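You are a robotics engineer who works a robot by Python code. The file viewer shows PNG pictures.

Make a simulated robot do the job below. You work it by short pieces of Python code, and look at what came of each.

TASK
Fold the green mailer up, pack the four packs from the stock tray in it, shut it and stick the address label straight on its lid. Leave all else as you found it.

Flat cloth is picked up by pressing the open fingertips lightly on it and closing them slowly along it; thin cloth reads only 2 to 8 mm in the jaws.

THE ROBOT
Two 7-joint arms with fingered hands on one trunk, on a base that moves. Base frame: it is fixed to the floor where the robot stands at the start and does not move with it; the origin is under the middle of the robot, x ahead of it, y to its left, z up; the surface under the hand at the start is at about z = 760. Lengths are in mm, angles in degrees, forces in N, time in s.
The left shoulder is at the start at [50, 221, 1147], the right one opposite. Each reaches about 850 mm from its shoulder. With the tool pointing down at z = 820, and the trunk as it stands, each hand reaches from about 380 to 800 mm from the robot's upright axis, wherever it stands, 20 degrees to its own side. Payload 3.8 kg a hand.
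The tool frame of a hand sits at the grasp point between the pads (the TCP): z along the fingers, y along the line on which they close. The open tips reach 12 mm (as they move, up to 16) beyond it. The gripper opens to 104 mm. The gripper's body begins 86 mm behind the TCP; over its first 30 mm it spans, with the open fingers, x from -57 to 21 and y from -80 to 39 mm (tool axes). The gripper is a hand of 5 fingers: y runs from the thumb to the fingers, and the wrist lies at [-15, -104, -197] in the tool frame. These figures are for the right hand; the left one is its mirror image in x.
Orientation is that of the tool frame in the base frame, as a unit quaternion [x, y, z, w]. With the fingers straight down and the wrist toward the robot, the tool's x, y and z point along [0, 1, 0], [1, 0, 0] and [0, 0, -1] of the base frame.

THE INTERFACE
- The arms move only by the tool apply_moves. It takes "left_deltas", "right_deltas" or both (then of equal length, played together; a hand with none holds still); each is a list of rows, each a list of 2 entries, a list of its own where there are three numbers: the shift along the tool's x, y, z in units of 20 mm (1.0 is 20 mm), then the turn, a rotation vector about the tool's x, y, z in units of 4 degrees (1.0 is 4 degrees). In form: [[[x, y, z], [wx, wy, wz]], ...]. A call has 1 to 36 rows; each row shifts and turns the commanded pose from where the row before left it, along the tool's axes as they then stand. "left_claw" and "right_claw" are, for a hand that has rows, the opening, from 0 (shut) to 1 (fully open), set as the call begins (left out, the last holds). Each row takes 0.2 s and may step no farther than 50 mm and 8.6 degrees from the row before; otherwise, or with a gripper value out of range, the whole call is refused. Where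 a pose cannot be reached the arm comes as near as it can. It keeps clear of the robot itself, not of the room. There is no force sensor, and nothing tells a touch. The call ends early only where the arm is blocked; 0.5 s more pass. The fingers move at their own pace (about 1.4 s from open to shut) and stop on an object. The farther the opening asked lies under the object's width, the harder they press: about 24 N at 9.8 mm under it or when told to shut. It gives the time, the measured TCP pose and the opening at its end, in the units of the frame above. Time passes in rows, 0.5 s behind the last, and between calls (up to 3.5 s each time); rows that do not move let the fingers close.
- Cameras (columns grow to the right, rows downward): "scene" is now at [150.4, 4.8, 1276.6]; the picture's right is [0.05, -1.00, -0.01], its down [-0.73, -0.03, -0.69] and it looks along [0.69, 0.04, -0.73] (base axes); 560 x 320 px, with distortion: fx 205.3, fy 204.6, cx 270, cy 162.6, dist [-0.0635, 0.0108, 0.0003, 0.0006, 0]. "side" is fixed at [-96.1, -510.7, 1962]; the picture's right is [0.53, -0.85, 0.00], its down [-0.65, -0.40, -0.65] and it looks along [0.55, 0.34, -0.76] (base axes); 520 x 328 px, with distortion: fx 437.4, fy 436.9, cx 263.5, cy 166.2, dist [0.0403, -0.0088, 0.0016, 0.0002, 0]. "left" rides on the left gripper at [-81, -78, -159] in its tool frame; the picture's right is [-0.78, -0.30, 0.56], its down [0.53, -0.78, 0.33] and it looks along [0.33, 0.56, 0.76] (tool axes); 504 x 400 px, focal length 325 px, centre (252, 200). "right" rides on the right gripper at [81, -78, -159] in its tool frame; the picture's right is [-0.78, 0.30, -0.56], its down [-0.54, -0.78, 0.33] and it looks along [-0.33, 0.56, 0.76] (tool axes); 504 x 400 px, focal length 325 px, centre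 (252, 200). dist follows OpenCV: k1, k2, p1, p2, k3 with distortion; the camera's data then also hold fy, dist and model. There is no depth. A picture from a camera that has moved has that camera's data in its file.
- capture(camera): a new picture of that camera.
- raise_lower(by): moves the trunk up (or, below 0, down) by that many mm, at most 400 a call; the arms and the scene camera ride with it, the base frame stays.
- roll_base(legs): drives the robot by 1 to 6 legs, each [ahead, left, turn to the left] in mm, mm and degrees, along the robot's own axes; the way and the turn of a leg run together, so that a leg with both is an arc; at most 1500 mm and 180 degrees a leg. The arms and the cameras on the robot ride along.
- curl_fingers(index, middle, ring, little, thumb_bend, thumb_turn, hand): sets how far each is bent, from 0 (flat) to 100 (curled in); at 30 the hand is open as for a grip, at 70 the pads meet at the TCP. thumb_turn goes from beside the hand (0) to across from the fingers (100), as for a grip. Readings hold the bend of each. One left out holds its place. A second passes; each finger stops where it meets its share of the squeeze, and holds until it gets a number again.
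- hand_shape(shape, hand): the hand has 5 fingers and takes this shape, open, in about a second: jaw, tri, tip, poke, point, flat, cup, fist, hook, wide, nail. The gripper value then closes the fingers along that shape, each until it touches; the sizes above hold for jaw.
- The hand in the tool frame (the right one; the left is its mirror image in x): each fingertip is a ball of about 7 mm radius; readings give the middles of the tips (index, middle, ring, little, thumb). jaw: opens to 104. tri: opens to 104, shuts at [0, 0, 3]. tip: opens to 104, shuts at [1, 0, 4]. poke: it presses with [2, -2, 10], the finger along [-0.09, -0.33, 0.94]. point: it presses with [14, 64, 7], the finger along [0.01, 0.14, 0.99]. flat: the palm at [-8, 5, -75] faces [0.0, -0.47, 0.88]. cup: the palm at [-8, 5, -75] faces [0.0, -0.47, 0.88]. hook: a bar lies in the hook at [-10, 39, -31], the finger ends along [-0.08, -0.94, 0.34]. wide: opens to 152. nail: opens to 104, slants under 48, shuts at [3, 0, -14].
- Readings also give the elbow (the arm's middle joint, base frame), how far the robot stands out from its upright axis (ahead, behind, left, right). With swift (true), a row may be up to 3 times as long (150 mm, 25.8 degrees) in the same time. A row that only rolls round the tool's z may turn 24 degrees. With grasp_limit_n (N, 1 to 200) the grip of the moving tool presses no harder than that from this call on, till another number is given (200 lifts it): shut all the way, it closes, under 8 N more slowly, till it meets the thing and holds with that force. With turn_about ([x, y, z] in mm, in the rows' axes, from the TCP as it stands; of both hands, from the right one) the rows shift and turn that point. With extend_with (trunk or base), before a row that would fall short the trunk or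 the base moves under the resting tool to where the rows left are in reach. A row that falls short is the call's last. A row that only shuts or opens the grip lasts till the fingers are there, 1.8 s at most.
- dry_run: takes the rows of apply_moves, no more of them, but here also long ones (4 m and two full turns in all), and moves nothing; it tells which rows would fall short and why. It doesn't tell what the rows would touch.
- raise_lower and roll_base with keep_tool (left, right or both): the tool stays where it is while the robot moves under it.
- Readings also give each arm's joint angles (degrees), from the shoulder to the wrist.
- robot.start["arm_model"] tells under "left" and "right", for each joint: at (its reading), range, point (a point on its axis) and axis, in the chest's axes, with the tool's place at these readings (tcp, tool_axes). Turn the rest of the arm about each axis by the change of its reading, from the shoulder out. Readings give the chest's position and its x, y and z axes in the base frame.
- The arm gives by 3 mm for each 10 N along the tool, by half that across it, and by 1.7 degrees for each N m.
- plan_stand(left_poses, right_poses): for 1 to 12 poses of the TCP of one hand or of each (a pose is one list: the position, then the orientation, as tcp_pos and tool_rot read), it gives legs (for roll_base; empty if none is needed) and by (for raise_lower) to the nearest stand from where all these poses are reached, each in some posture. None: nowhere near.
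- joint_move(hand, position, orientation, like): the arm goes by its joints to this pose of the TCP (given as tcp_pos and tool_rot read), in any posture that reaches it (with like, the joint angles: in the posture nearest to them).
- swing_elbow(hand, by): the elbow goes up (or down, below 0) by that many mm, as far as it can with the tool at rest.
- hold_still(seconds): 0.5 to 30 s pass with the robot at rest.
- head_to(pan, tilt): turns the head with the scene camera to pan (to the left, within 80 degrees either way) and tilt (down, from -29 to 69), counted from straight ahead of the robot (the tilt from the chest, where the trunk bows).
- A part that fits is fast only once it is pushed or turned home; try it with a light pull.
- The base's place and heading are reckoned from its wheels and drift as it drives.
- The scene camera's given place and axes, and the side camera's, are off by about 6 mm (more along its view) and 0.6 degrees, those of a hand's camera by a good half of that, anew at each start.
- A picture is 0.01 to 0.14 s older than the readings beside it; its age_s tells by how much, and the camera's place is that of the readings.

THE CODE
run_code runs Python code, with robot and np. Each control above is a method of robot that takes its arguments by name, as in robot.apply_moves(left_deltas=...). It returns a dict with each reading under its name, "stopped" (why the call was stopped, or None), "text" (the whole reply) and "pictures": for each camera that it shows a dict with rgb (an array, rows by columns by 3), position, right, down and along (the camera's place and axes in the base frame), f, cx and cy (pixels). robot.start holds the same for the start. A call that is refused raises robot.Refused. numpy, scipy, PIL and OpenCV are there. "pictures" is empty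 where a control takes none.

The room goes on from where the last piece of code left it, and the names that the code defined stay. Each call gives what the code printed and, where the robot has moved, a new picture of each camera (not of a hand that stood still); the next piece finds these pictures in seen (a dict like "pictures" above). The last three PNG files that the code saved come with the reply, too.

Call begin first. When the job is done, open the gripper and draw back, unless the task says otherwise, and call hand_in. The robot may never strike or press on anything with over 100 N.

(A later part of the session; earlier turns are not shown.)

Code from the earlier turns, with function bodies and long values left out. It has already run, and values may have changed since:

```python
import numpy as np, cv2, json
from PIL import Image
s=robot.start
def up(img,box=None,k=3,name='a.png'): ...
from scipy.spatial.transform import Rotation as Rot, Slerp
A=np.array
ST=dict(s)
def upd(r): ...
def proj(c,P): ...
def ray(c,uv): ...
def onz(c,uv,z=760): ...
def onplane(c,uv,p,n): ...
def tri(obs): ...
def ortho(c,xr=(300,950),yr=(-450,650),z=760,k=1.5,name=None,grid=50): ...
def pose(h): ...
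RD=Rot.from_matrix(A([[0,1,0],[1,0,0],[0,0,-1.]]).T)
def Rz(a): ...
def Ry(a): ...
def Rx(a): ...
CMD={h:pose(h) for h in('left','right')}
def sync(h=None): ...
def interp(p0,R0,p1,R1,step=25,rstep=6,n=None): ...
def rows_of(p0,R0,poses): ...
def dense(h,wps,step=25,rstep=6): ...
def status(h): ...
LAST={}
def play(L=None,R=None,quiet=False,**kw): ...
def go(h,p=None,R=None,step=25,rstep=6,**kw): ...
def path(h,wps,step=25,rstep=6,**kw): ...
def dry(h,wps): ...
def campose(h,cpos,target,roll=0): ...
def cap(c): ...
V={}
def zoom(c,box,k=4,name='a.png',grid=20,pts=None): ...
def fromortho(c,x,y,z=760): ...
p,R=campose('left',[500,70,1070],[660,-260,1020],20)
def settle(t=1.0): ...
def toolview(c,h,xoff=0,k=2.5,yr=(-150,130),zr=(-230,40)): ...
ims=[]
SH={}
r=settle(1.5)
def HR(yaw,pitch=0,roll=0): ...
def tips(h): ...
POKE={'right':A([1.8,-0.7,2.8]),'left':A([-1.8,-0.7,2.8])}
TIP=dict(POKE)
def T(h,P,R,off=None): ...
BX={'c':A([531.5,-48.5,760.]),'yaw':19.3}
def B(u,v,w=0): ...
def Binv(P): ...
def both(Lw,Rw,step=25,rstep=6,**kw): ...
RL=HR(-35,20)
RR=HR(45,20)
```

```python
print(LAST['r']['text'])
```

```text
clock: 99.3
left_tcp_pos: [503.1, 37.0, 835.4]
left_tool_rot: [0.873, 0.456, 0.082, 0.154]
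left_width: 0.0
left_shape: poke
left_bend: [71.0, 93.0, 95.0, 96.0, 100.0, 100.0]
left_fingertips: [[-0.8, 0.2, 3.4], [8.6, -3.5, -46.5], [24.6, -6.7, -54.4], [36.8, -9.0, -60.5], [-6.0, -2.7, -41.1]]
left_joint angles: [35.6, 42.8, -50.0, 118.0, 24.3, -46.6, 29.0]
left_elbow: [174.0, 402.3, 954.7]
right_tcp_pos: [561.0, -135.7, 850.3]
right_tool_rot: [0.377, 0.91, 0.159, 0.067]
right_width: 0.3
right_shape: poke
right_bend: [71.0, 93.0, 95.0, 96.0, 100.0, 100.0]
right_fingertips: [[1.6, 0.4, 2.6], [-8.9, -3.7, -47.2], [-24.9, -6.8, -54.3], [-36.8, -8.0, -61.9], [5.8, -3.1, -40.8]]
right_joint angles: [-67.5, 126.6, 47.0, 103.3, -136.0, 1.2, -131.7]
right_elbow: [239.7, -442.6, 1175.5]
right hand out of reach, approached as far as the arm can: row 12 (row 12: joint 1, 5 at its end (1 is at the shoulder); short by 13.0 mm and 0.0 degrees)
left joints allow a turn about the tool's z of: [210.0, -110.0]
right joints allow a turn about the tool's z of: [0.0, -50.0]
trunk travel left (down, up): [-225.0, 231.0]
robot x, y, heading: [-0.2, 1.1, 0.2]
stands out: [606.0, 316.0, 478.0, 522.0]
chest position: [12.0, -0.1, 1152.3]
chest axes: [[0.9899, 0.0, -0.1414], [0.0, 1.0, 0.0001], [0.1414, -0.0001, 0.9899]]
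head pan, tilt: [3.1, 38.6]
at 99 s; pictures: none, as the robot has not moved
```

```python
from scipy.optimize import least_squares
AM=s['arm_model']
def fk(h,q,full=False):
    m=AM[h]; Rm=np.eye(3); t=np.zeros(3); pts=[]
    for i in range(7):
        a=A(m['axis'][i]); a=a/np.linalg.norm(a); pt=A(m['point'][i]); pts.append(Rm@pt+t)
        Ri=cv2.Rodrigues(a*np.radians(q[i]-m['at'][i]))[0]
        t=Rm@(pt-Ri@pt)+t; Rm=Rm@Ri
    C=A(ST['chest axes']).T; c0=A(ST['chest position'])
    p=c0+C@(Rm@A(m['tcp'])+t); M=C@Rm@A(m['tool_axes']).T
    if full: return p,Rot.from_matrix(M),c0+A(pts)@C.T
    return p,M
for h in('left','right'):
    p,R,pts=fk(h,ST[h+'_joint angles'],True); print(h,p-pose(h)[0],np.degrees((R.inv()*pose(h)[1]).magnitude()),pts[3])
def ik(h,p,R,q0=None,w=0.02,qref=None):
    rg=A(AM[h]['range']); q0=A(ST[h+'_joint angles'] if q0 is None else q0,float); qref=q0 if qref is None else qref
    Mt=R.as_matrix(); mid=rg.mean(1); hw=(rg[:,1]-rg[:,0])/2
    def f(q):
        pp,M=fk(h,q); return np.r_[pp-p,np.degrees(cv2.Rodrigues(M.T@Mt)[0].ravel())*3,w*(q-qref),0.1*np.maximum(0,np.abs(q-mid)-(hw-15))]
    r=least_squares(f,np.clip(q0,rg[:,0]+.1,rg[:,1]-.1),bounds=(rg[:,0],rg[:,1]),max_nfev=60)
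    return r.x,np.linalg.norm(r.fun[:6])
def play(L=None,R=None,quiet=False,**kw):
    n=max(len(L or []),len(R or []))
    tr={}
    for h,t in(('left',L),('right',R)):
        if t: tr[h]=list(t)+[t[-1]]*(n-len(t))
    for i in range(0,n,36):
        a={h+'_deltas':rows_of(*CMD[h],t[i:i+36]) for h,t in tr.items()}
        r=upd(robot.apply_moves(**a,**kw)); LAST['r']=r
        for h,t in tr.items(): CMD[h]=t[i:i+36][-1]
        odd=[l for l in r['text'].split('\n') if any(w in l for w in('out of reach','short by','blocked','stopped','backed'))]
        if r['stopped'] or odd:
            print('STOPPED',r['stopped'],odd); 
            for h in tr: status(h); sync(h)
            raise RuntimeError('move fell short')
    if not quiet:
        for h in tr: status(h)
    return True
sync()
both([(CMD['left'][0]+A([0,0,60]),RL)],[(CMD['right'][0]+A([0,0,100]),RR)])
ql=A(ST['left_joint angles']); 
for sg in ([1,1,1,1,1,1,1],[1,1,1,1,-1,1,-1],[1,1,-1,1,-1,1,-1],[1,1,-1,1,1,1,1],[1,1,1,1,-1,-1,-1],[1,1,-1,1,-1,-1,-1]):
    p,R,pts=fk('right',ql*sg,True); print(sg,p.round(),R.as_matrix().T.round(2).tolist())
print(pose('left')[1].as_matrix().T.round(2))
```

```text
left [1.31940572 1.52522217 0.22557995] 0.16187992561903114 [174.23054105 402.8954885  951.94265525]
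right [ 0.53731261  0.15183999 -0.12374627] 0.14164133377207747 [ 241.83766604 -442.64509608 1174.898953  ]
left pos [502.3  37.8 894.6] err [-0.8  0.8 -0.8] rerr 0.3 w 0.0 q [40.8, 43.5, -47.2, 123.2, 30.5, -54.7, 28.8]
right pos [ 561.5 -135.1  949.6] err [ 0.5  0.6 -0.7] rerr 0.2 w 0.3 q [-37.2, 136.5, 24.6, 108.9, -127.4, -5.7, -121.4]
[1, 1, 1, 1, 1, 1, 1] [503. -38. 895.] [[-0.57, 0.82, -0.0], [0.77, 0.54, 0.34], [0.28, 0.19, -0.94]]
[1, 1, 1, 1, -1, 1, -1] [ 597. -167. 1062.] [[0.12, -0.22, -0.97], [0.56, 0.82, -0.11], [0.82, -0.53, 0.22]]
[1, 1, -1, 1, -1, 1, -1] [ 196. -693. 1399.] [[0.86, -0.26, -0.44], [0.42, -0.16, 0.9], [-0.31, -0.95, -0.02]]
[1, 1, -1, 1, 1, 1, 1] [ 387. -563. 1413.] [[0.21, 0.87, 0.45], [-0.08, -0.44, 0.89], [0.97, -0.23, -0.02]]
[1, 1, 1, 1, -1, -1, -1] [ 316.   63. 1104.] [[0.51, 0.43, -0.74], [-0.85, 0.37, -0.37], [0.11, 0.82, 0.55]]
[1, 1, -1, 1, -1, -1, -1] [ 205. -339. 1486.] [[0.88, -0.32, 0.34], [0.39, 0.9, -0.18], [-0.25, 0.29, 0.92]]
[[ 0.57  0.82  0.  ]
 [ 0.77 -0.54  0.35]
 [ 0.28 -0.2  -0.94]]
at 101 s; pictures: scene, right, left, side
```

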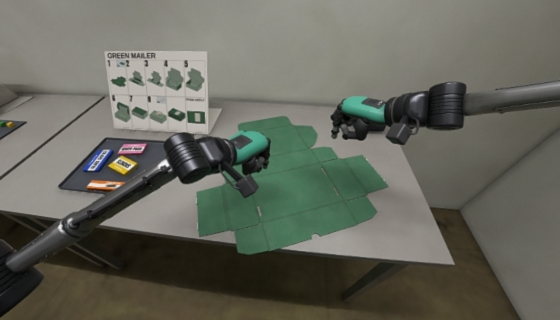

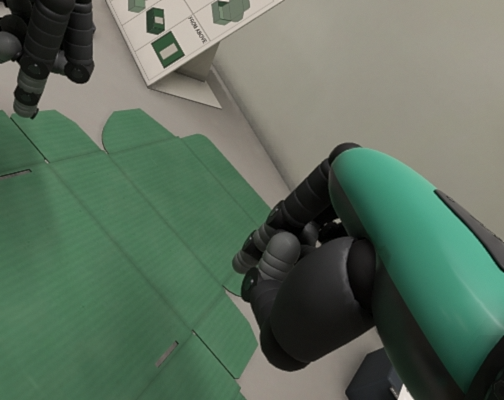

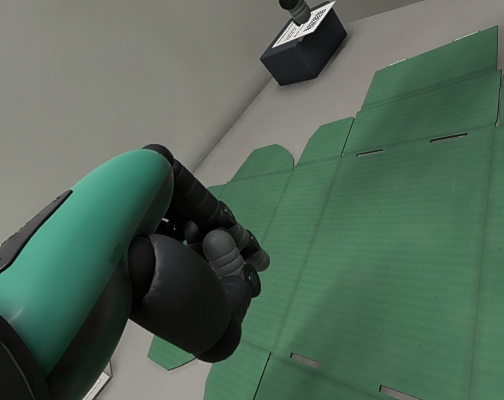

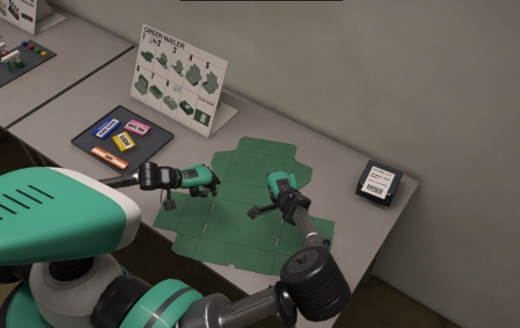

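```python
go('right',[520,-300,1030],HR(20,20))
QN=A([35,40,-25,115,35,-60,20.])
def jm(h,p,R,like=None):
    q,e=ik(h,A(p,float),R,QN if like is None else like); print('ik',q.round(),round(e,1))
    r=upd(robot.joint_move(hand=h,position=list(map(float,p)),orientation=R.as_quat().tolist(),like=q.tolist())); LAST['r']=r
    if r['stopped']: print(r['stopped'])
    CMD[h]=(A(p,float),R); status(h); sync(h)
jm('right',[520,-280,1020],HR(20,20))
```

```text
right pos [ 521.  -302.1 1030.5] err [ 1.  -2.1  0.5] rerr 0.4 w 0.3 q [4.4, 135.3, -12.6, 121.7, -121.9, -3.0, -113.7]
ik [ 21.  51.   8. 124.  59. -72.   6.] 0.0
right pos [ 520.9 -281.  1020. ] err [ 0.9 -1.   0. ] rerr 0.1 w 0.3 q [17.9, 76.0, 0.4, 123.9, 68.7, -50.9, 17.5]
at 107 s; pictures: scene, right, side
```

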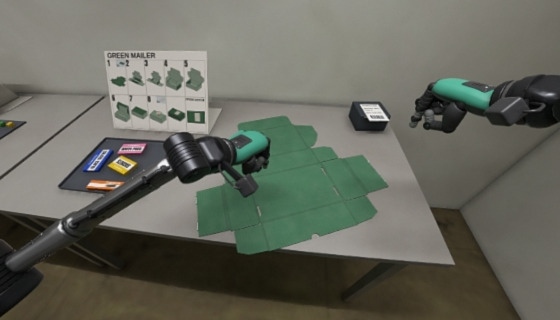

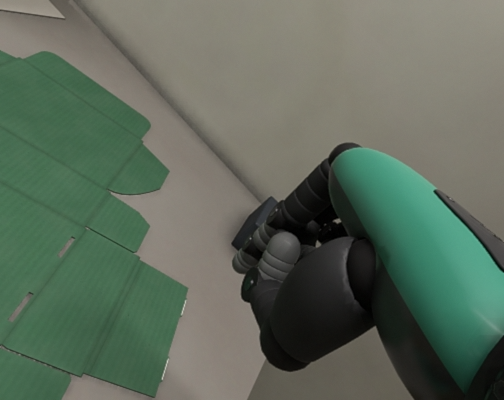

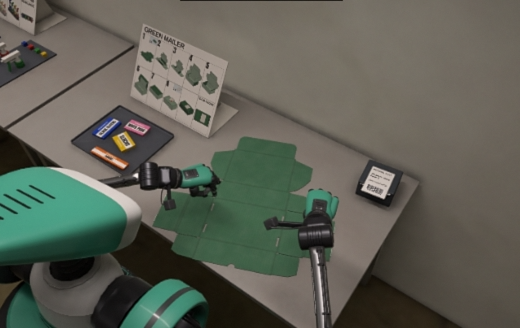

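```python
both([T('left',B(0,90,100),RL),T('left',B(0,90,20),RL)],[T('right',B(0,-90,100),RR),T('right',B(0,-90,20),RR)])
for w in (14,12,10,8,6,4):
    both([T('left',B(0,90,w),RL)],[T('right',B(0,-90,w),RR)],quiet=True)
    print(w,[(tips(h)[0].round(1).tolist(),(pose(h)[0]-CMD[h][0]).round(1).tolist(),ST[h+'_fingertips'][0]) for h in('left','right')])
    if min(tips(h)[0][2] for h in('left','right'))>760+w+2.2: break
```

```text
left pos [503.7  38.9 780.5] err [ 1.2  0.8 -2.4] rerr 0.2 w 0.0 q [30.6, 40.6, -50.8, 112.0, 19.4, -39.7, 27.9]
right pos [ 563.6 -133.9  784.6] err [1.3 1.  1.7] rerr 0.3 w 0.3 q [30.9, 42.8, -35.8, 96.2, 68.2, -37.0, -25.1]
14 [([503.8, 37.3, 772.4], [0.6, 0.6, -1.4], [-0.8, 0.2, 3.4]), ([561.9, -132.0, 775.2], [-0.2, 0.9, 0.6], [1.6, 0.4, 2.6])]
12 [([503.6, 38.0, 770.9], [0.4, 1.3, -0.9], [-0.8, 0.2, 3.4]), ([563.3, -131.3, 773.3], [1.2, 1.6, 0.7], [1.6, 0.4, 2.6])]
10 [([505.2, 38.3, 768.8], [2.0, 1.6, -1.0], [-0.8, 0.2, 3.4]), ([562.2, -130.8, 770.6], [0.1, 2.1, 0.0], [1.6, 0.4, 2.6])]
8 [([505.4, 38.2, 768.4], [2.2, 1.5, 0.6], [-0.8, 0.2, 3.4]), ([560.9, -132.0, 769.8], [-1.2, 0.9, 1.2], [1.6, 0.4, 2.6])]
6 [([503.1, 37.2, 768.7], [0.7, 1.8, 2.6], [-2.3, 0.4, 3.1]), ([561.3, -130.7, 769.4], [-1.4, 0.8, 3.1], [2.1, 1.6, 3.4])]
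at 113 s; pictures: scene, right, left, side
```

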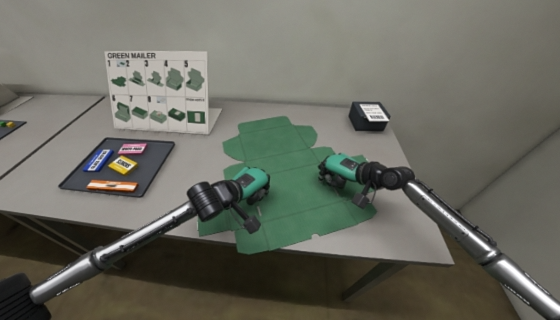

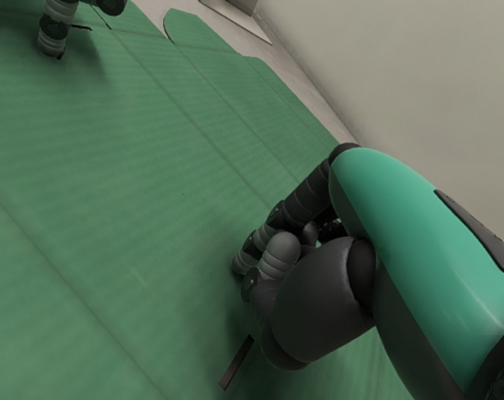

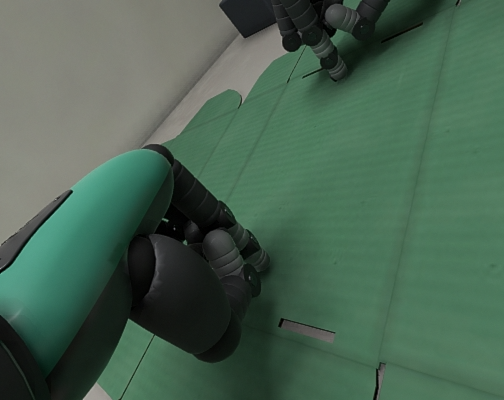

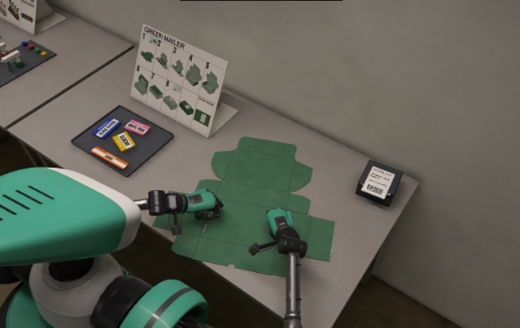

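```python
def drag(c1,yaw1,pl,pr,w=6.5,RL1=None,RR1=None,n=14):
    c0=BX['c'].copy(); y0=BX['yaw']; L=[];R=[]
    Rl0=CMD['left'][1]; Rr0=CMD['right'][1]
    for t in np.arange(1,n+1)/n:
        BX['c']=c0+(A(c1,float)-c0)*t; BX['yaw']=y0+(yaw1-y0)*t
        dR=Rz((yaw1-y0)*t*0.5)
        L.append(T('left',B(*pl,w),dR*Rl0)); R.append(T('right',B(*pr,w),dR*Rr0))
    play(L,R)
drag([470,0,760],0,(0,90),(0,-90))
print(tips('left')[0],tips('right')[0])
```

```text
left pos [472.7  90.3 771.1] err [ 1.6 -1.2  1.7] rerr 0.6 w 0.0 q [34.4, 57.1, -57.7, 114.2, 39.9, -23.6, 14.2]
right pos [471.6 -91.5 771.4] err [0.8 0.1 2. ] rerr 0.5 w 0.3 q [7.9, 38.4, -28.0, 118.3, 28.5, -39.1, 5.5]
[476.90704233  84.9580924  769.03727898] [468.44513024 -89.92811494 768.74557461]
at 116 s; pictures: scene, right, left, side
```

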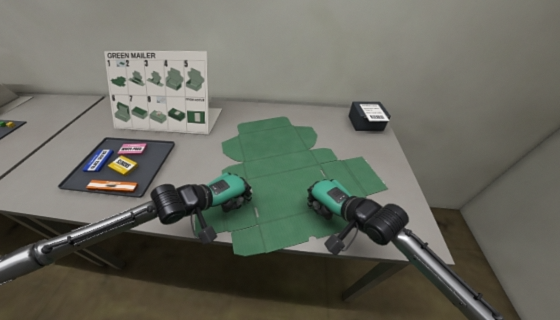

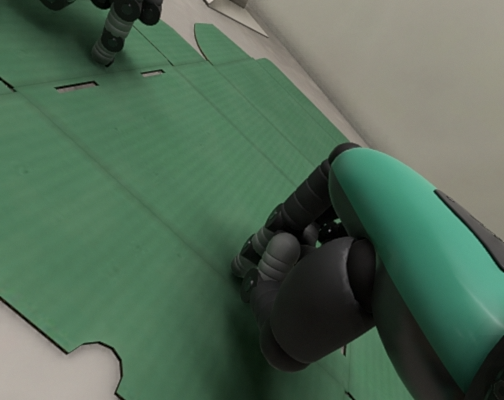

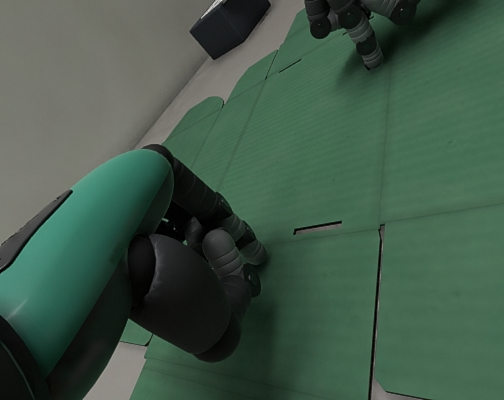

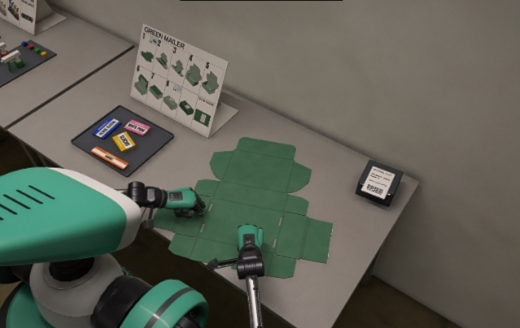

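```python
both([(CMD['left'][0]+A([0,0,30]),CMD['left'][1]),T('left',[480,200,920],HR(-30,10))],[(CMD['right'][0]+A([0,0,30]),CMD['right'][1]),T('right',[480,-200,920],HR(30,10))])
cl,cr,cs=cap('left'),cap('right'),cap('scene')
ortho(cl,name='a.png',k=1.6,xr=(300,950),yr=(-360,280))
ortho(cr,name='b.png',k=1.6,xr=(300,950),yr=(-360,280))
```

```text
left pos [482.5 202.4 921. ] err [ 1.4  0.9 -1.9] rerr 0.4 w 0.0 q [48.6, 77.0, -46.2, 127.3, 63.6, -47.3, 21.8]
right pos [ 481.6 -199.8  923.6] err [0.5 1.7 0.7] rerr 0.2 w 0.3 q [20.3, 55.3, -10.8, 127.9, 56.2, -66.1, 9.9]
at 118 s; pictures: scene, right, left, side, a.png, b.png
```

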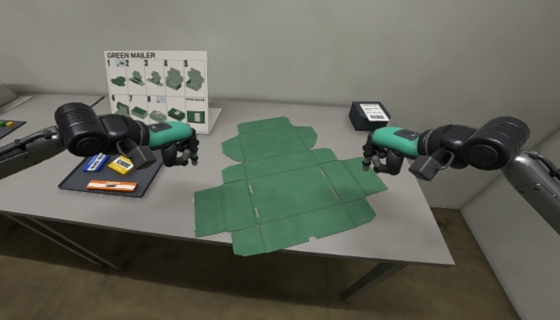

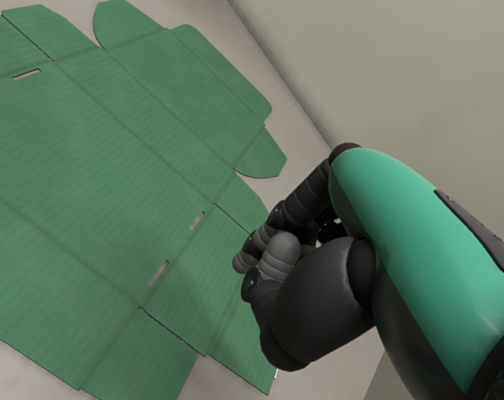

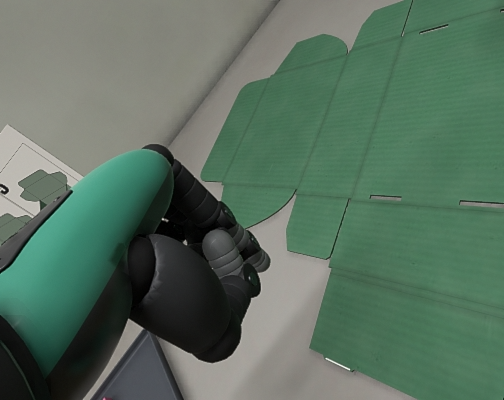

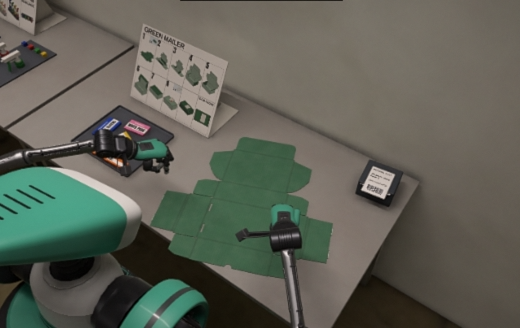

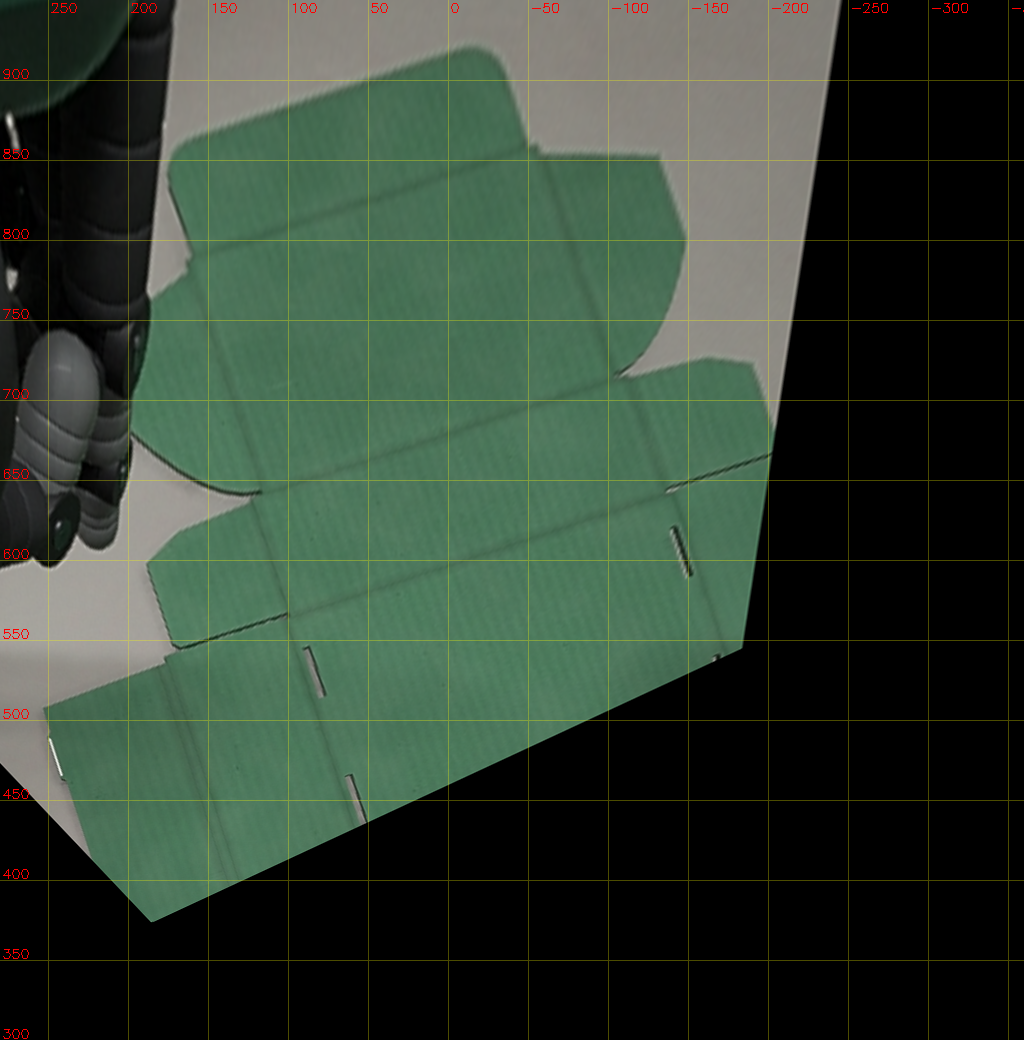

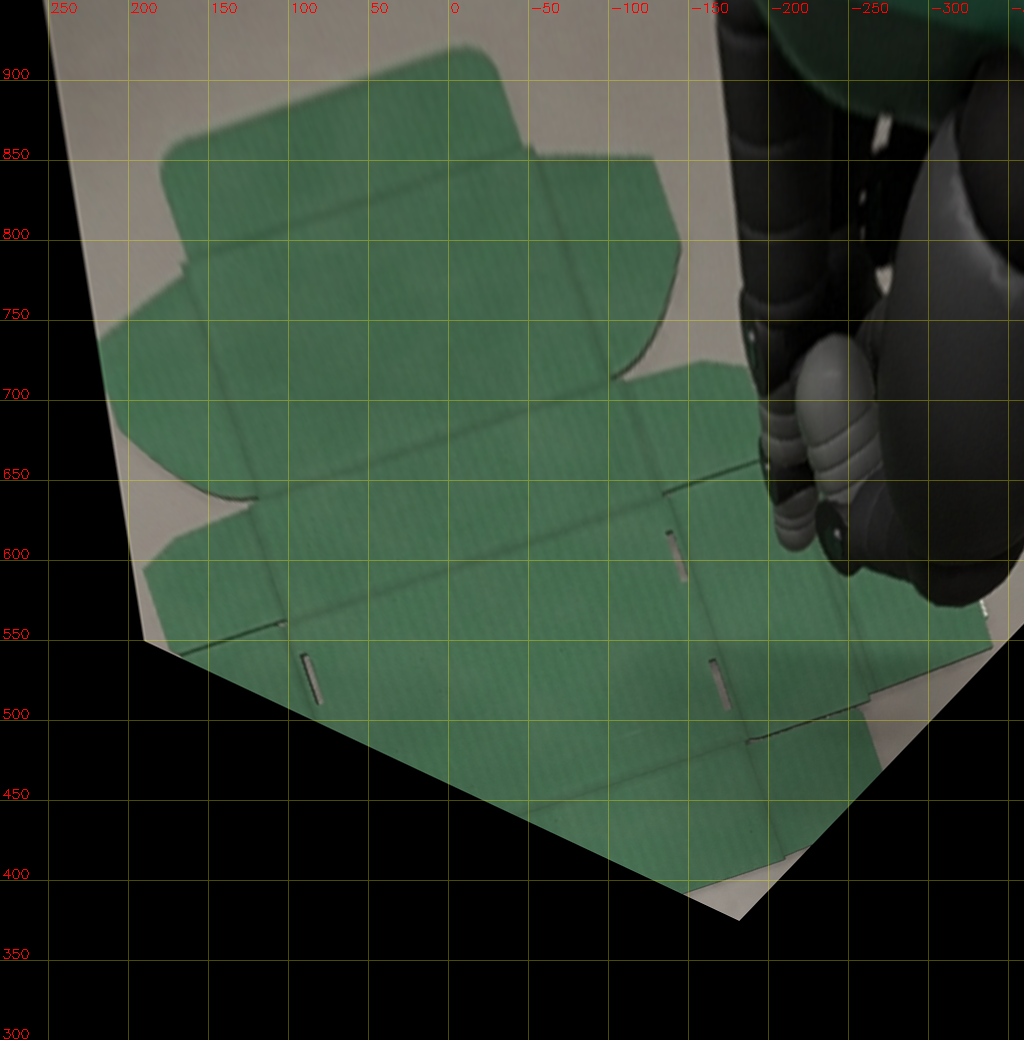

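```python
pts={'fl_bl':(368,763),'fl_br':(838,598),'fl_fl':(473,1069),'lidh_l':(333,609),'lidh_r':(773,455),'lid_fl':(236,319),'lid_fr':(668,166),'tuck_l':(243,316),'tuck_far1':(240,168),'tuck_far2':(570,46),'tuck_side':(211,212),'dust1':(236,337),'dust2':(127,424),'dust3':(163,529),'dust4':(260,601),'dust5':(210,572),'ear1':(321,622),'ear2':(232,660),'ear3':(192,700),'ear4':(226,797),'sw_b':(217,817),'sw_f':(320,1119),'in1':(216,826),'in2':(67,884),'in3':(161,1160),'tab1':(73,921),'tab2':(88,966),'slot1':(392,802),'slot2':(412,864),'slot3':(446,960),'slot4':(467,1022),'crease_s':(420,925),'strip1':(268,965),'strip2':(256,968)}
BX={'c':A([533.3,-48.3,760.]),'yaw':19.25}
for k,(u,v) in pts.items():
    P=onz(V['b2'],fromortho(V['b2'],950-v/2,280-u/2),762); print(k,(Binv(P)+A([1.0,0,0]))[:2].round(1))
```

```text
fl_bl [ 80.7 124.8]
fl_br [  81.1 -123. ]
fl_fl [-80.2 125.6]
lidh_l [158.8 115.9]
lidh_r [ 158.9 -115.9]
lid_fl [310.9 113.9]
lid_fr [ 311.9 -114. ]
tuck_l [311.1 110.2]
tuck_far1 [381.1  87.3]
tuck_far2 [384.3 -87.6]
tuck_side [365.2 108.1]
dust1 [302.4 116.9]
dust2 [279.4 182.3]
dust3 [224.2 182.6]
dust4 [174.5 148.9]
dust5 [196.3 167.6]
ear1 [154.6 123.7]
ear2 [151.4 171.7]
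ear3 [139.1 197.1]
ear4 [ 88. 197.]
sw_b [ 80.1 204.5]
sw_f [-78.6 205.7]
in1 [ 76.  206.5]
in2 [ 73.2 285.9]
in3 [-71.8 287. ]
tab1 [ 54.9 289.2]
tab2 [ 31.3 289.5]
slot1 [ 58.5 119.9]
slot2 [ 26.1 120.7]
slot3 [-24.6 120.4]
slot4 [-57.2 120.7]
crease_s [ -3.9 126.9]
strip1 [  2.2 204.8]
strip2 [  2.8 211. ]
at 118 s; pictures: none, as the robot has not moved
```

```python
ANG={k:0. for k in 'F B L T DL DR FL FR BL BR SL SR IL IR'.split()}
HU,HV,HW,LID=80.5,126.5,78.3,153.
def frames(a=None):
    "each panel: origin, e1 (along hinge), e2 (outward), n (inner face normal), polygon in (e1,e2)"
    a=dict(ANG,**(a or {})); out={}
    def child(o,e1,e2,n,ang):
        t=np.radians(ang); return (o,e1,e2*np.cos(t)+n*np.sin(t),n*np.cos(t)-e2*np.sin(t))
    X,Y,Z=np.eye(3); O=A([0,0,1.])
    out['floor']=(O,Y,X,Z,[(-HV,-HU),(HV,-HU),(HV,HU),(-HV,HU)])
    ear=[(2,0),(2,68),(7,73.5),(58,73.5),(71,48),(75,0)]
    for k,sg in(('F',-1),('B',1)):
        f=child(O+sg*HU*X,Y,sg*X,Z,a[k]); out[k]=f+([(-123.5,0),(123.5,0),(123.5,HW),(-123.5,HW)],)
        for kk,s2 in(('L',1),('R',-1)):
            out[k+kk]=child(f[0]+s2*123.5*Y,f[2],s2*Y,f[3],a[k+kk])+(ear,)
    f=out['B']; l=child(f[0]+HW*f[2],Y,f[2],f[3],a['L']); out['L']=l+([(-115,0),(115,0),(115,LID),(-115,LID)],)
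    out['T']=child(l[0]+LID*l[2],Y,l[2],l[3],a['T'])+([(-110,0),(110,0),(108,54),(102,67),(88,72),(-88,72),(-102,67),(-108,54)],)
    for kk,s2 in(('L',1),('R',-1)):
        out['D'+kk]=child(l[0]+s2*115*Y,l[2],s2*Y,l[3],a['D'+kk])+([(2,0),(6,17),(15.5,34),(37,52.5),(65,67.5),(120.5,67.5),(144,0)],)
        f=child(O+s2*HV*Y,X,s2*Y,Z,a['S'+kk]); out['S'+kk]=f+([(-79.5,0),(79.5,0),(79.5,HW),(-79.5,HW)],)
        g=child(f[0]+HW*f[2],X,f[2],f[3],a['I'+kk]/2); out['P'+kk]=g+([(-76,0),(76,0),(76,6),(-76,6)],)
        out['I'+kk]=child(g[0]+6*g[2],X,g[2],g[3],a['I'+kk]/2)+([(-76,0),(76,0),(72.5,75.5),(55,75.5),(54,78.5),(31,78.5),(30,75.5),(-30,75.5),(-31,78.5),(-54,78.5),(-55,75.5),(-72.5,75.5)],)
    return out
def PP(k,a1,a2,nn=0,a=None):
    o,e1,e2,n,_=frames(a)[k]; return B(*(o+a1*e1+a2*e2+nn*n))
def polys(a=None):
    o={k:A([B(*(f[0]+x*f[1]+y*f[2])) for x,y in f[4]]) for k,f in frames(a).items()}
    for i,(su,sv) in enumerate([(1,1),(1,-1),(-1,1),(-1,-1)]):
        o['s%d'%i]=A([B(su*u,sv*v,2) for u,v in[(25.3,118),(57.8,118),(57.8,123),(25.3,123)]])
    return o
def overlay(c,k=2,a=None,box=None,gam=0.8,only=None):
    box=box or (0,0,c['rgb'].shape[1],c['rgb'].shape[0])
    im=cv2.resize(c['rgb'][box[1]:box[3],box[0]:box[2]],None,fx=k,fy=k,interpolation=cv2.INTER_CUBIC)
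    im=np.clip(255*(im/255.)**gam,0,255).astype(np.uint8); o=im.copy()
    for key,P in polys(a).items():
        if only and key not in only: continue
        for i in range(len(P)):
            seg=np.linspace(P[i],P[(i+1)%len(P)],8)
            seg=seg[((seg-c['position'])@c['along'])>0.45*np.linalg.norm(seg-c['position'],axis=1)]
            if len(seg)<2: continue
            uv=(proj(c,seg)-A(box[:2])+.5)*k
            cv2.polylines(o,[np.round(uv*16).astype(np.int32)],False,(255,40,40),1,cv2.LINE_AA,4)
    return cv2.addWeighted(im,.4,o,.6,0)
def sheet(ims,name='a.png',cols=2):
    H=max(i.shape[0] for i in ims); W=max(i.shape[1] for i in ims); rows=(len(ims)+cols-1)//cols
    S=np.zeros((rows*H,min(cols,len(ims))*W,3),np.uint8)
    for i,m in enumerate(ims): S[i//cols*H:i//cols*H+m.shape[0],i%cols*W:i%cols*W+m.shape[1]]=m
    Image.fromarray(S).save(name)
BX={'c':A([526.3,-42.3,760.]),'yaw':18.5}
sheet([overlay(cl,1.6),overlay(cr,1.6)])
RL=HR(-30,45); RR=HR(40,45)
both([T('left',B(0,80,60),RL),T('left',B(0,80,15),RL)],[T('right',B(0,-80,60),RR),T('right',B(0,-80,15),RR)])
both([T('left',B(0,80,6.5),RL)],[T('right',B(0,-80,6.5),RR)]); print(tips('left')[0],tips('right')[0])
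drag([505,-25,760],10,(0,80),(0,-80),n=10)
cl,cr=cap('left'),cap('right'); sheet([overlay(cl,1.6),overlay(cr,1.6)],'b.png')
```

```text
left pos [502.8  36.7 775. ] err [ 2.3  0.8 -2.5] rerr 0.5 w 0.0 q [4.9, 29.2, -34.0, 107.4, -31.9, -9.0, 54.7]
right pos [ 551.2 -119.5  777.8] err [-0.5  1.   0.3] rerr 0.1 w 0.3 q [9.8, 31.2, -19.9, 95.2, 107.7, -20.6, -80.1]
left pos [501.   37.6 769.8] err [0.5 1.7 0.8] rerr 0.8 w 0.0 q [4.3, 28.0, -33.2, 106.2, -32.7, -7.6, 54.4]
right pos [ 551.  -119.5  770.5] err [-0.7  1.   1.5] rerr 0.1 w 0.3 q [9.5, 29.7, -18.9, 93.7, 108.5, -21.9, -82.4]
[501.54102813  34.59070819 767.42482604] [ 551.62379413 -115.84301416  769.36980733]
left pos [492.1  57.6 770.1] err [1.2 1.5 1.1] rerr 0.5 w 0.0 q [4.0, 34.7, -32.9, 107.4, -29.5, -2.8, 56.2]
right pos [ 518.1 -106.7  770.3] err [-0.6 -0.6  1.3] rerr 0.2 w 0.3 q [3.6, 34.0, -23.3, 102.8, 104.9, -9.5, -77.3]
at 124 s; pictures: scene, right, left, side, a.png, b.png
```

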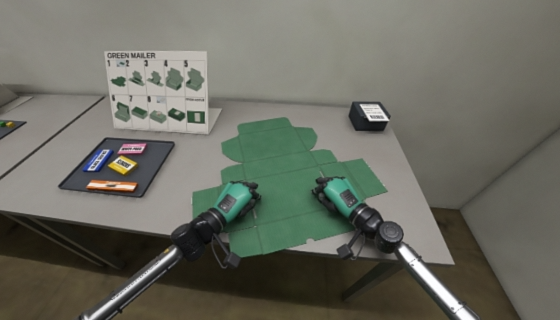

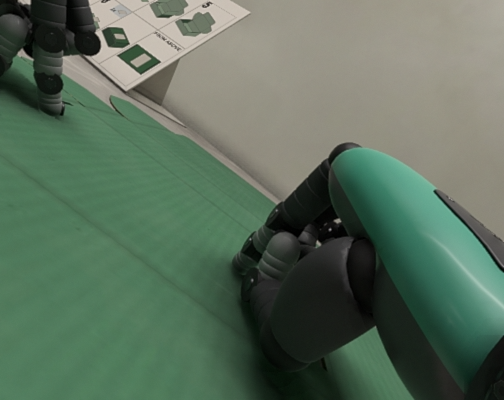

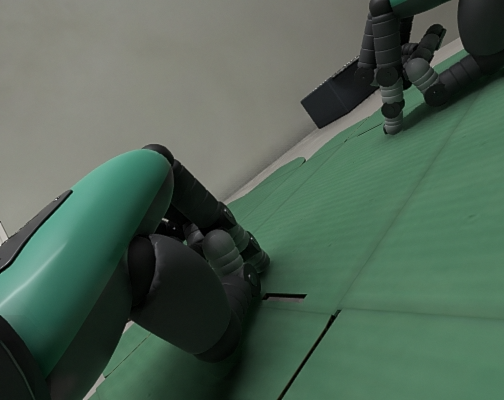

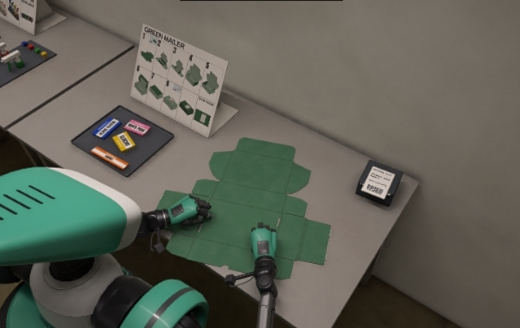

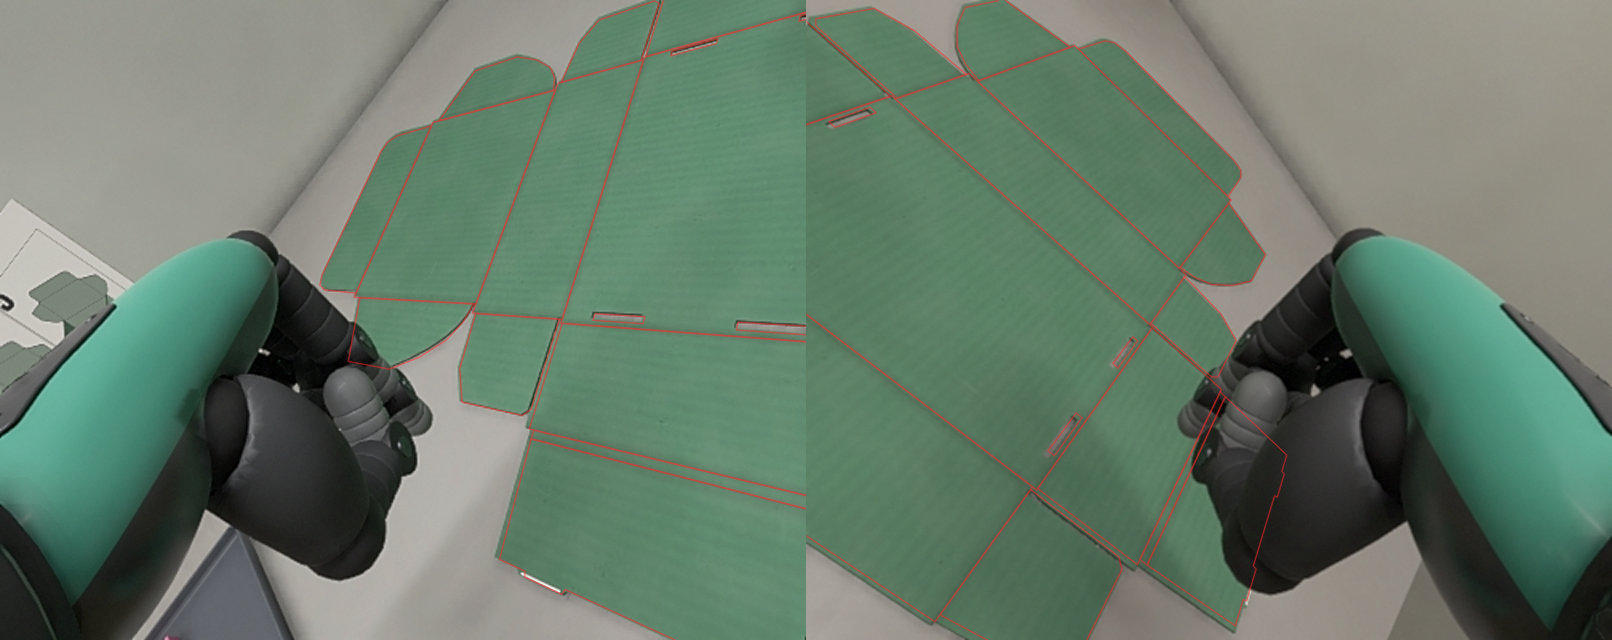

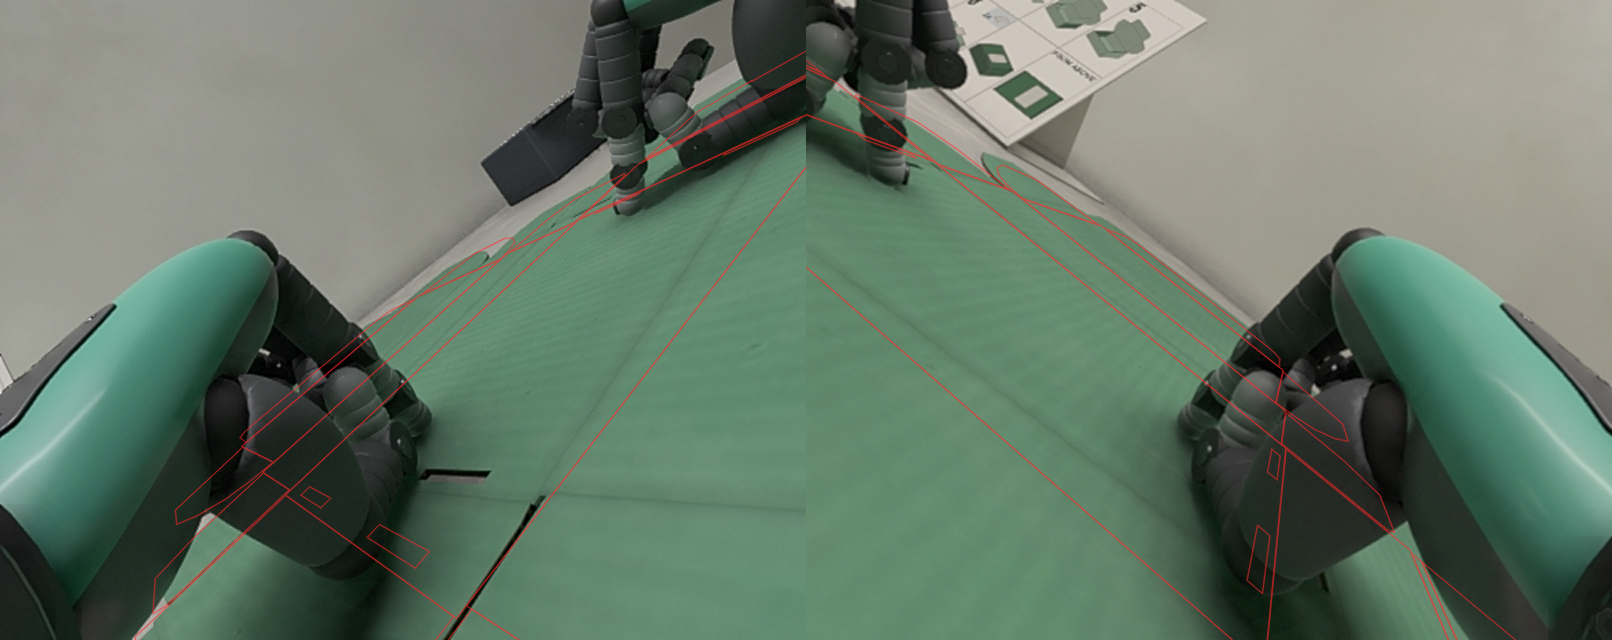

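```python
both([(CMD['left'][0]+A([0,0,40]),CMD['left'][1]),T('left',[480,200,920],HR(-30,10))],[(CMD['right'][0]+A([0,0,40]),CMD['right'][1]),T('right',[480,-200,920],HR(30,10))])
V['l'],V['r']=cap('left'),cap('right')
go('right',[520,-240,980],RD)
p,R=campose('left',[520,50,1020],[680,-240,960],20); print(p,(p+R.apply([15,-104,-197])).round())
go('left',p,R)
upd(robot.hand_shape(shape='nail',hand='right'))
def claw(h,o,n=1,**kw):
    r=upd(robot.apply_moves(**{h+'_deltas':[[[0,0,0],[0,0,0]]]*n,h+'_claw':float(o)},**kw)); LAST['r']=r; return r
ims=[]
for o in (0.46,0.33,0.2,0.05):
    claw('right',o); r=settle(1); print(o,r['right_width'],r['right_bend'],r['right_fingertips'])
    ims.append(toolview(cap('left'),'right',3,k=5,yr=(-70,70),zr=(-100,20)))
sheet(ims)
```

```text
left pos [482.9 203.4 921.4] err [ 1.8  1.9 -1.5] rerr 0.3 w 0.0 q [60.4, 79.0, -59.3, 127.1, 63.8, -44.1, 23.5]
right pos [ 479.6 -200.3  921.8] err [-1.5  1.2 -1.1] rerr 0.3 w 0.3 q [17.3, 38.7, -2.6, 127.9, 49.6, -78.4, 0.5]
right pos [ 519.4 -238.8  979.8] err [-0.6  1.2 -0.2] rerr 0.3 w 0.3 q [41.2, 35.7, -13.1, 119.1, 34.1, -102.8, 27.4]
[ 616.88326869 -104.11427038  952.52115952] [603. 114. 998.]
left pos [ 618.9 -101.9  951.9] err [ 2.   2.2 -0.6] rerr 0.5 w 0.0 q [63.2, 8.6, -43.1, 51.5, 121.2, -54.8, -65.2]
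0.46 47.9 [60.0, 93.0, 95.0, 96.0, 39.0, 100.0] [[1.0, 31.9, -13.1], [-8.9, -3.7, -47.2], [-25.2, -6.8, -57.0], [-37.3, -8.3, -62.6], [0.9, -32.2, -13.8]]
0.33 34.4 [68.0, 93.0, 95.0, 96.0, 48.0, 100.0] [[1.8, 24.4, -13.7], [-8.9, -3.7, -47.2], [-24.8, -7.0, -55.3], [-35.7, -8.3, -61.9], [0.7, -24.8, -14.9]]
0.2 21.1 [72.0, 93.0, 95.0, 96.0, 50.0, 100.0] [[2.9, 18.2, -13.8], [-8.9, -3.7, -47.2], [-24.8, -7.0, -55.3], [-35.7, -8.3, -61.9], [2.1, -17.9, -14.5]]
0.05 5.3 [74.0, 93.0, 95.0, 96.0, 50.0, 100.0] [[4.5, 9.3, -12.8], [-8.9, -3.7, -47.2], [-24.7, -6.9, -54.5], [-38.1, -8.4, -61.7], [2.6, -10.8, -15.4]]
at 144 s; pictures: scene, right, left, side, a.png
```

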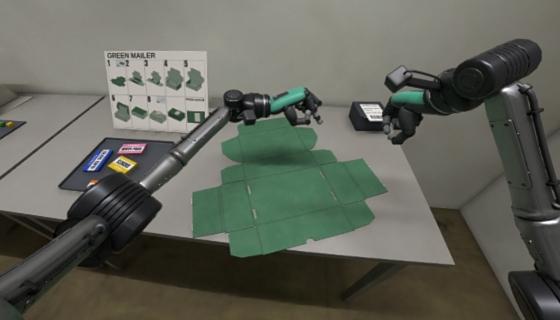

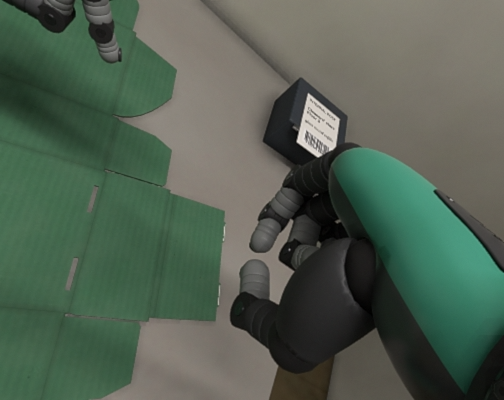

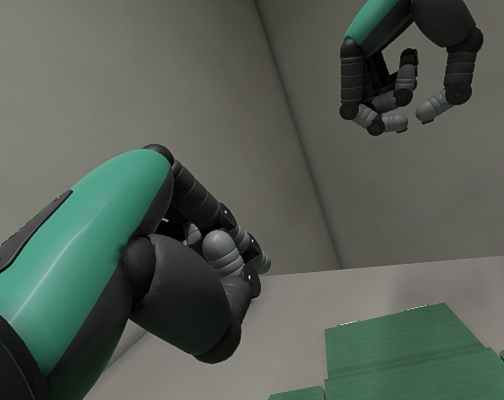

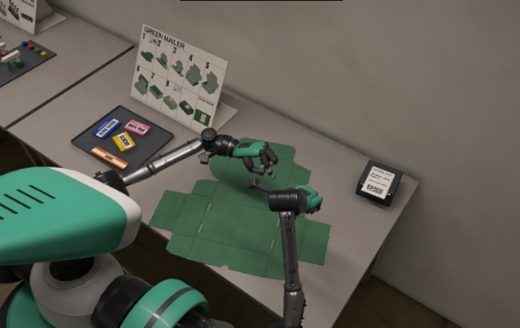

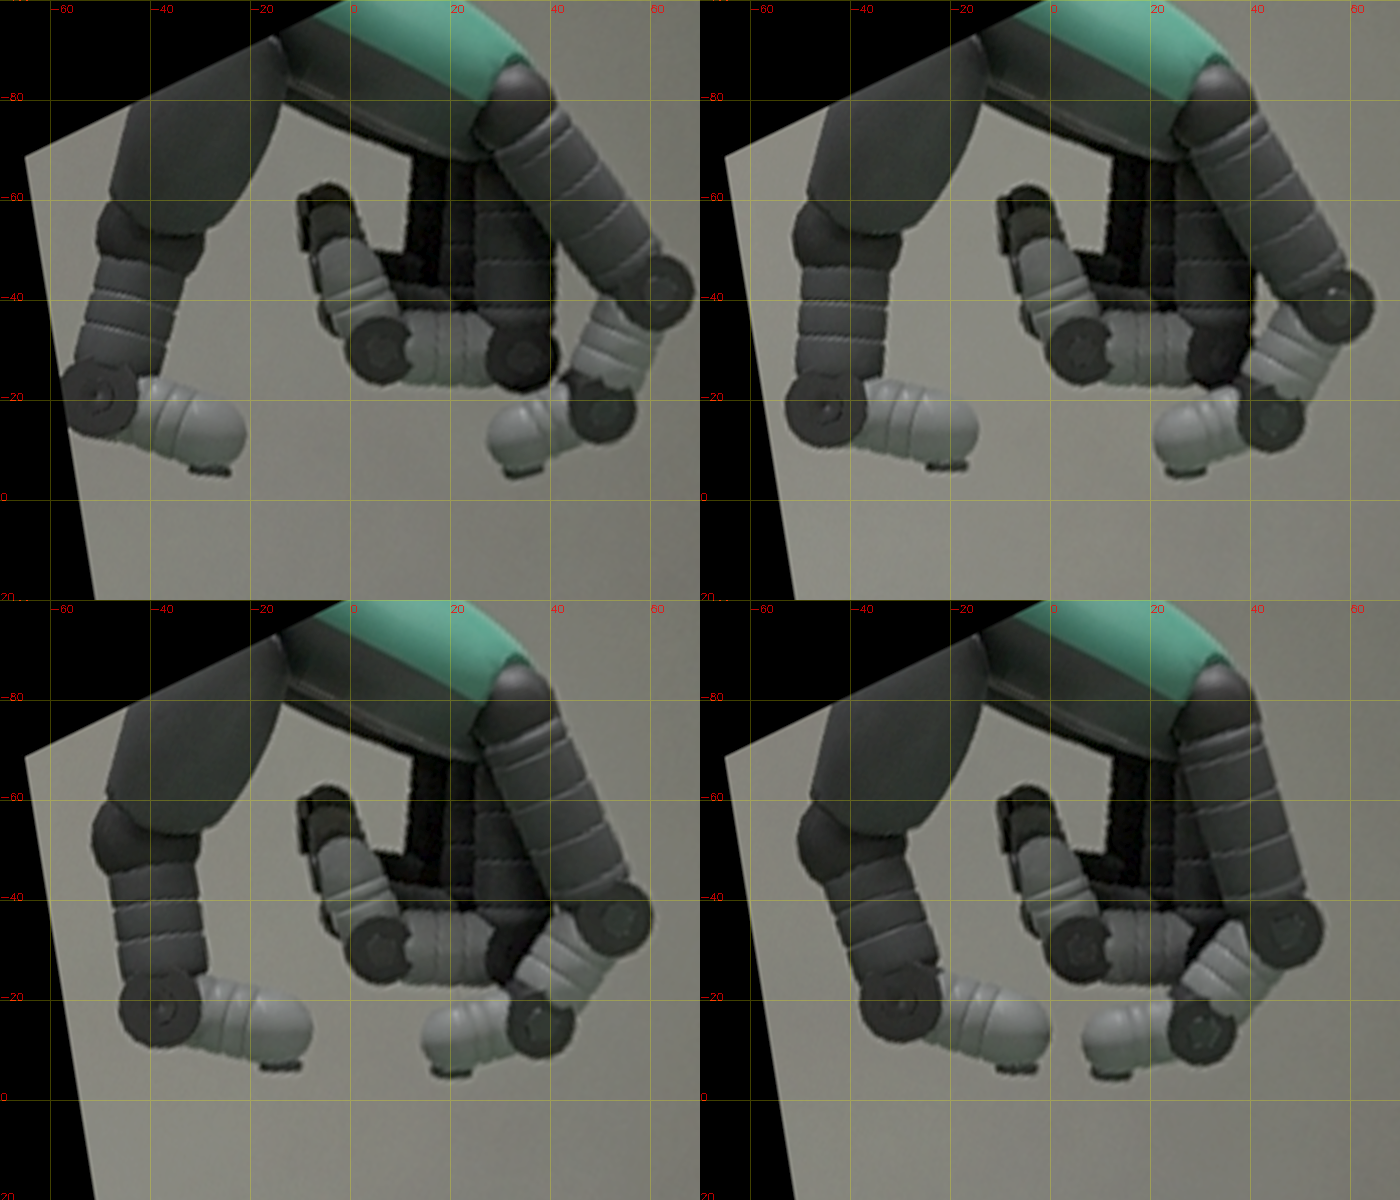

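```python
def greenmask(c):
    im=c['rgb'].astype(float); r,g,b=im[...,0],im[...,1],im[...,2]
    return cv2.GaussianBlur(((g-r)/(g+10)).astype(np.float32),(0,0),0.6)
from scipy.ndimage import map_coordinates
from scipy.optimize import minimize
def edge_pts(a=None,only=None,stp=4):
    out=[]
    for k,P in polys(a).items():
        if only and k not in only: continue
        for i in range(len(P)):
            n=max(2,int(np.linalg.norm(P[i]-P[(i+1)%len(P)])/stp)); out.append(np.linspace(P[i],P[(i+1)%len(P)],n,endpoint=False))
    return np.vstack(out)
def edgeim(c,sig):
    g=cv2.GaussianBlur(np.log(c['rgb'].astype(np.float32)+15),(0,0),0.7)
    e=np.sqrt((cv2.Sobel(g,cv2.CV_32F,1,0)**2+cv2.Sobel(g,cv2.CV_32F,0,1)**2).sum(-1))
    e=np.minimum(e,1.2)
    return cv2.GaussianBlur(e,(0,0),sig)
def fit(cams,keys=(),posefit=True,only=None,sigs=(5,2.5,1.2)):
    x=A(([BX['c'][0],BX['c'][1],BX['yaw']*3] if posefit else [])+[ANG[k] for k in keys],float)
    def put(x):
        if posefit: BX['c'][:2]=x[:2]; BX['yaw']=x[2]/3
        for k,v in zip(keys,x[3 if posefit else 0:]): ANG[k]=float(v)
    for sg in sigs:
        E=[edgeim(c,sg) for c in cams]
        def f(x):
            put(x); P=edge_pts(only=only); t=0
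            for c,e in zip(cams,E):
                uv=proj(c,P); t+=map_coordinates(e,[uv[:,1],uv[:,0]],order=1,cval=0.05).mean()
            return -t
        x=minimize(f,x,method='Nelder-Mead',options=dict(initial_simplex=np.vstack([x,x+np.eye(len(x))*sg*1.5]),xatol=0.1,fatol=1e-4,maxfev=300)).x
    put(x); print('fit',BX['c'].round(1),round(BX['yaw'],2),{k:round(ANG[k],1) for k in keys})
BX={'c':A([519,-35.,760.]),'yaw':16.5}
fit([V['l'],V['r']]); sheet([overlay(V['l'],1.6),overlay(V['r'],1.6)])
```

```text
fit [518.2 -38.9 760. ] 17.42 {}
at 144 s; pictures: a.png
```

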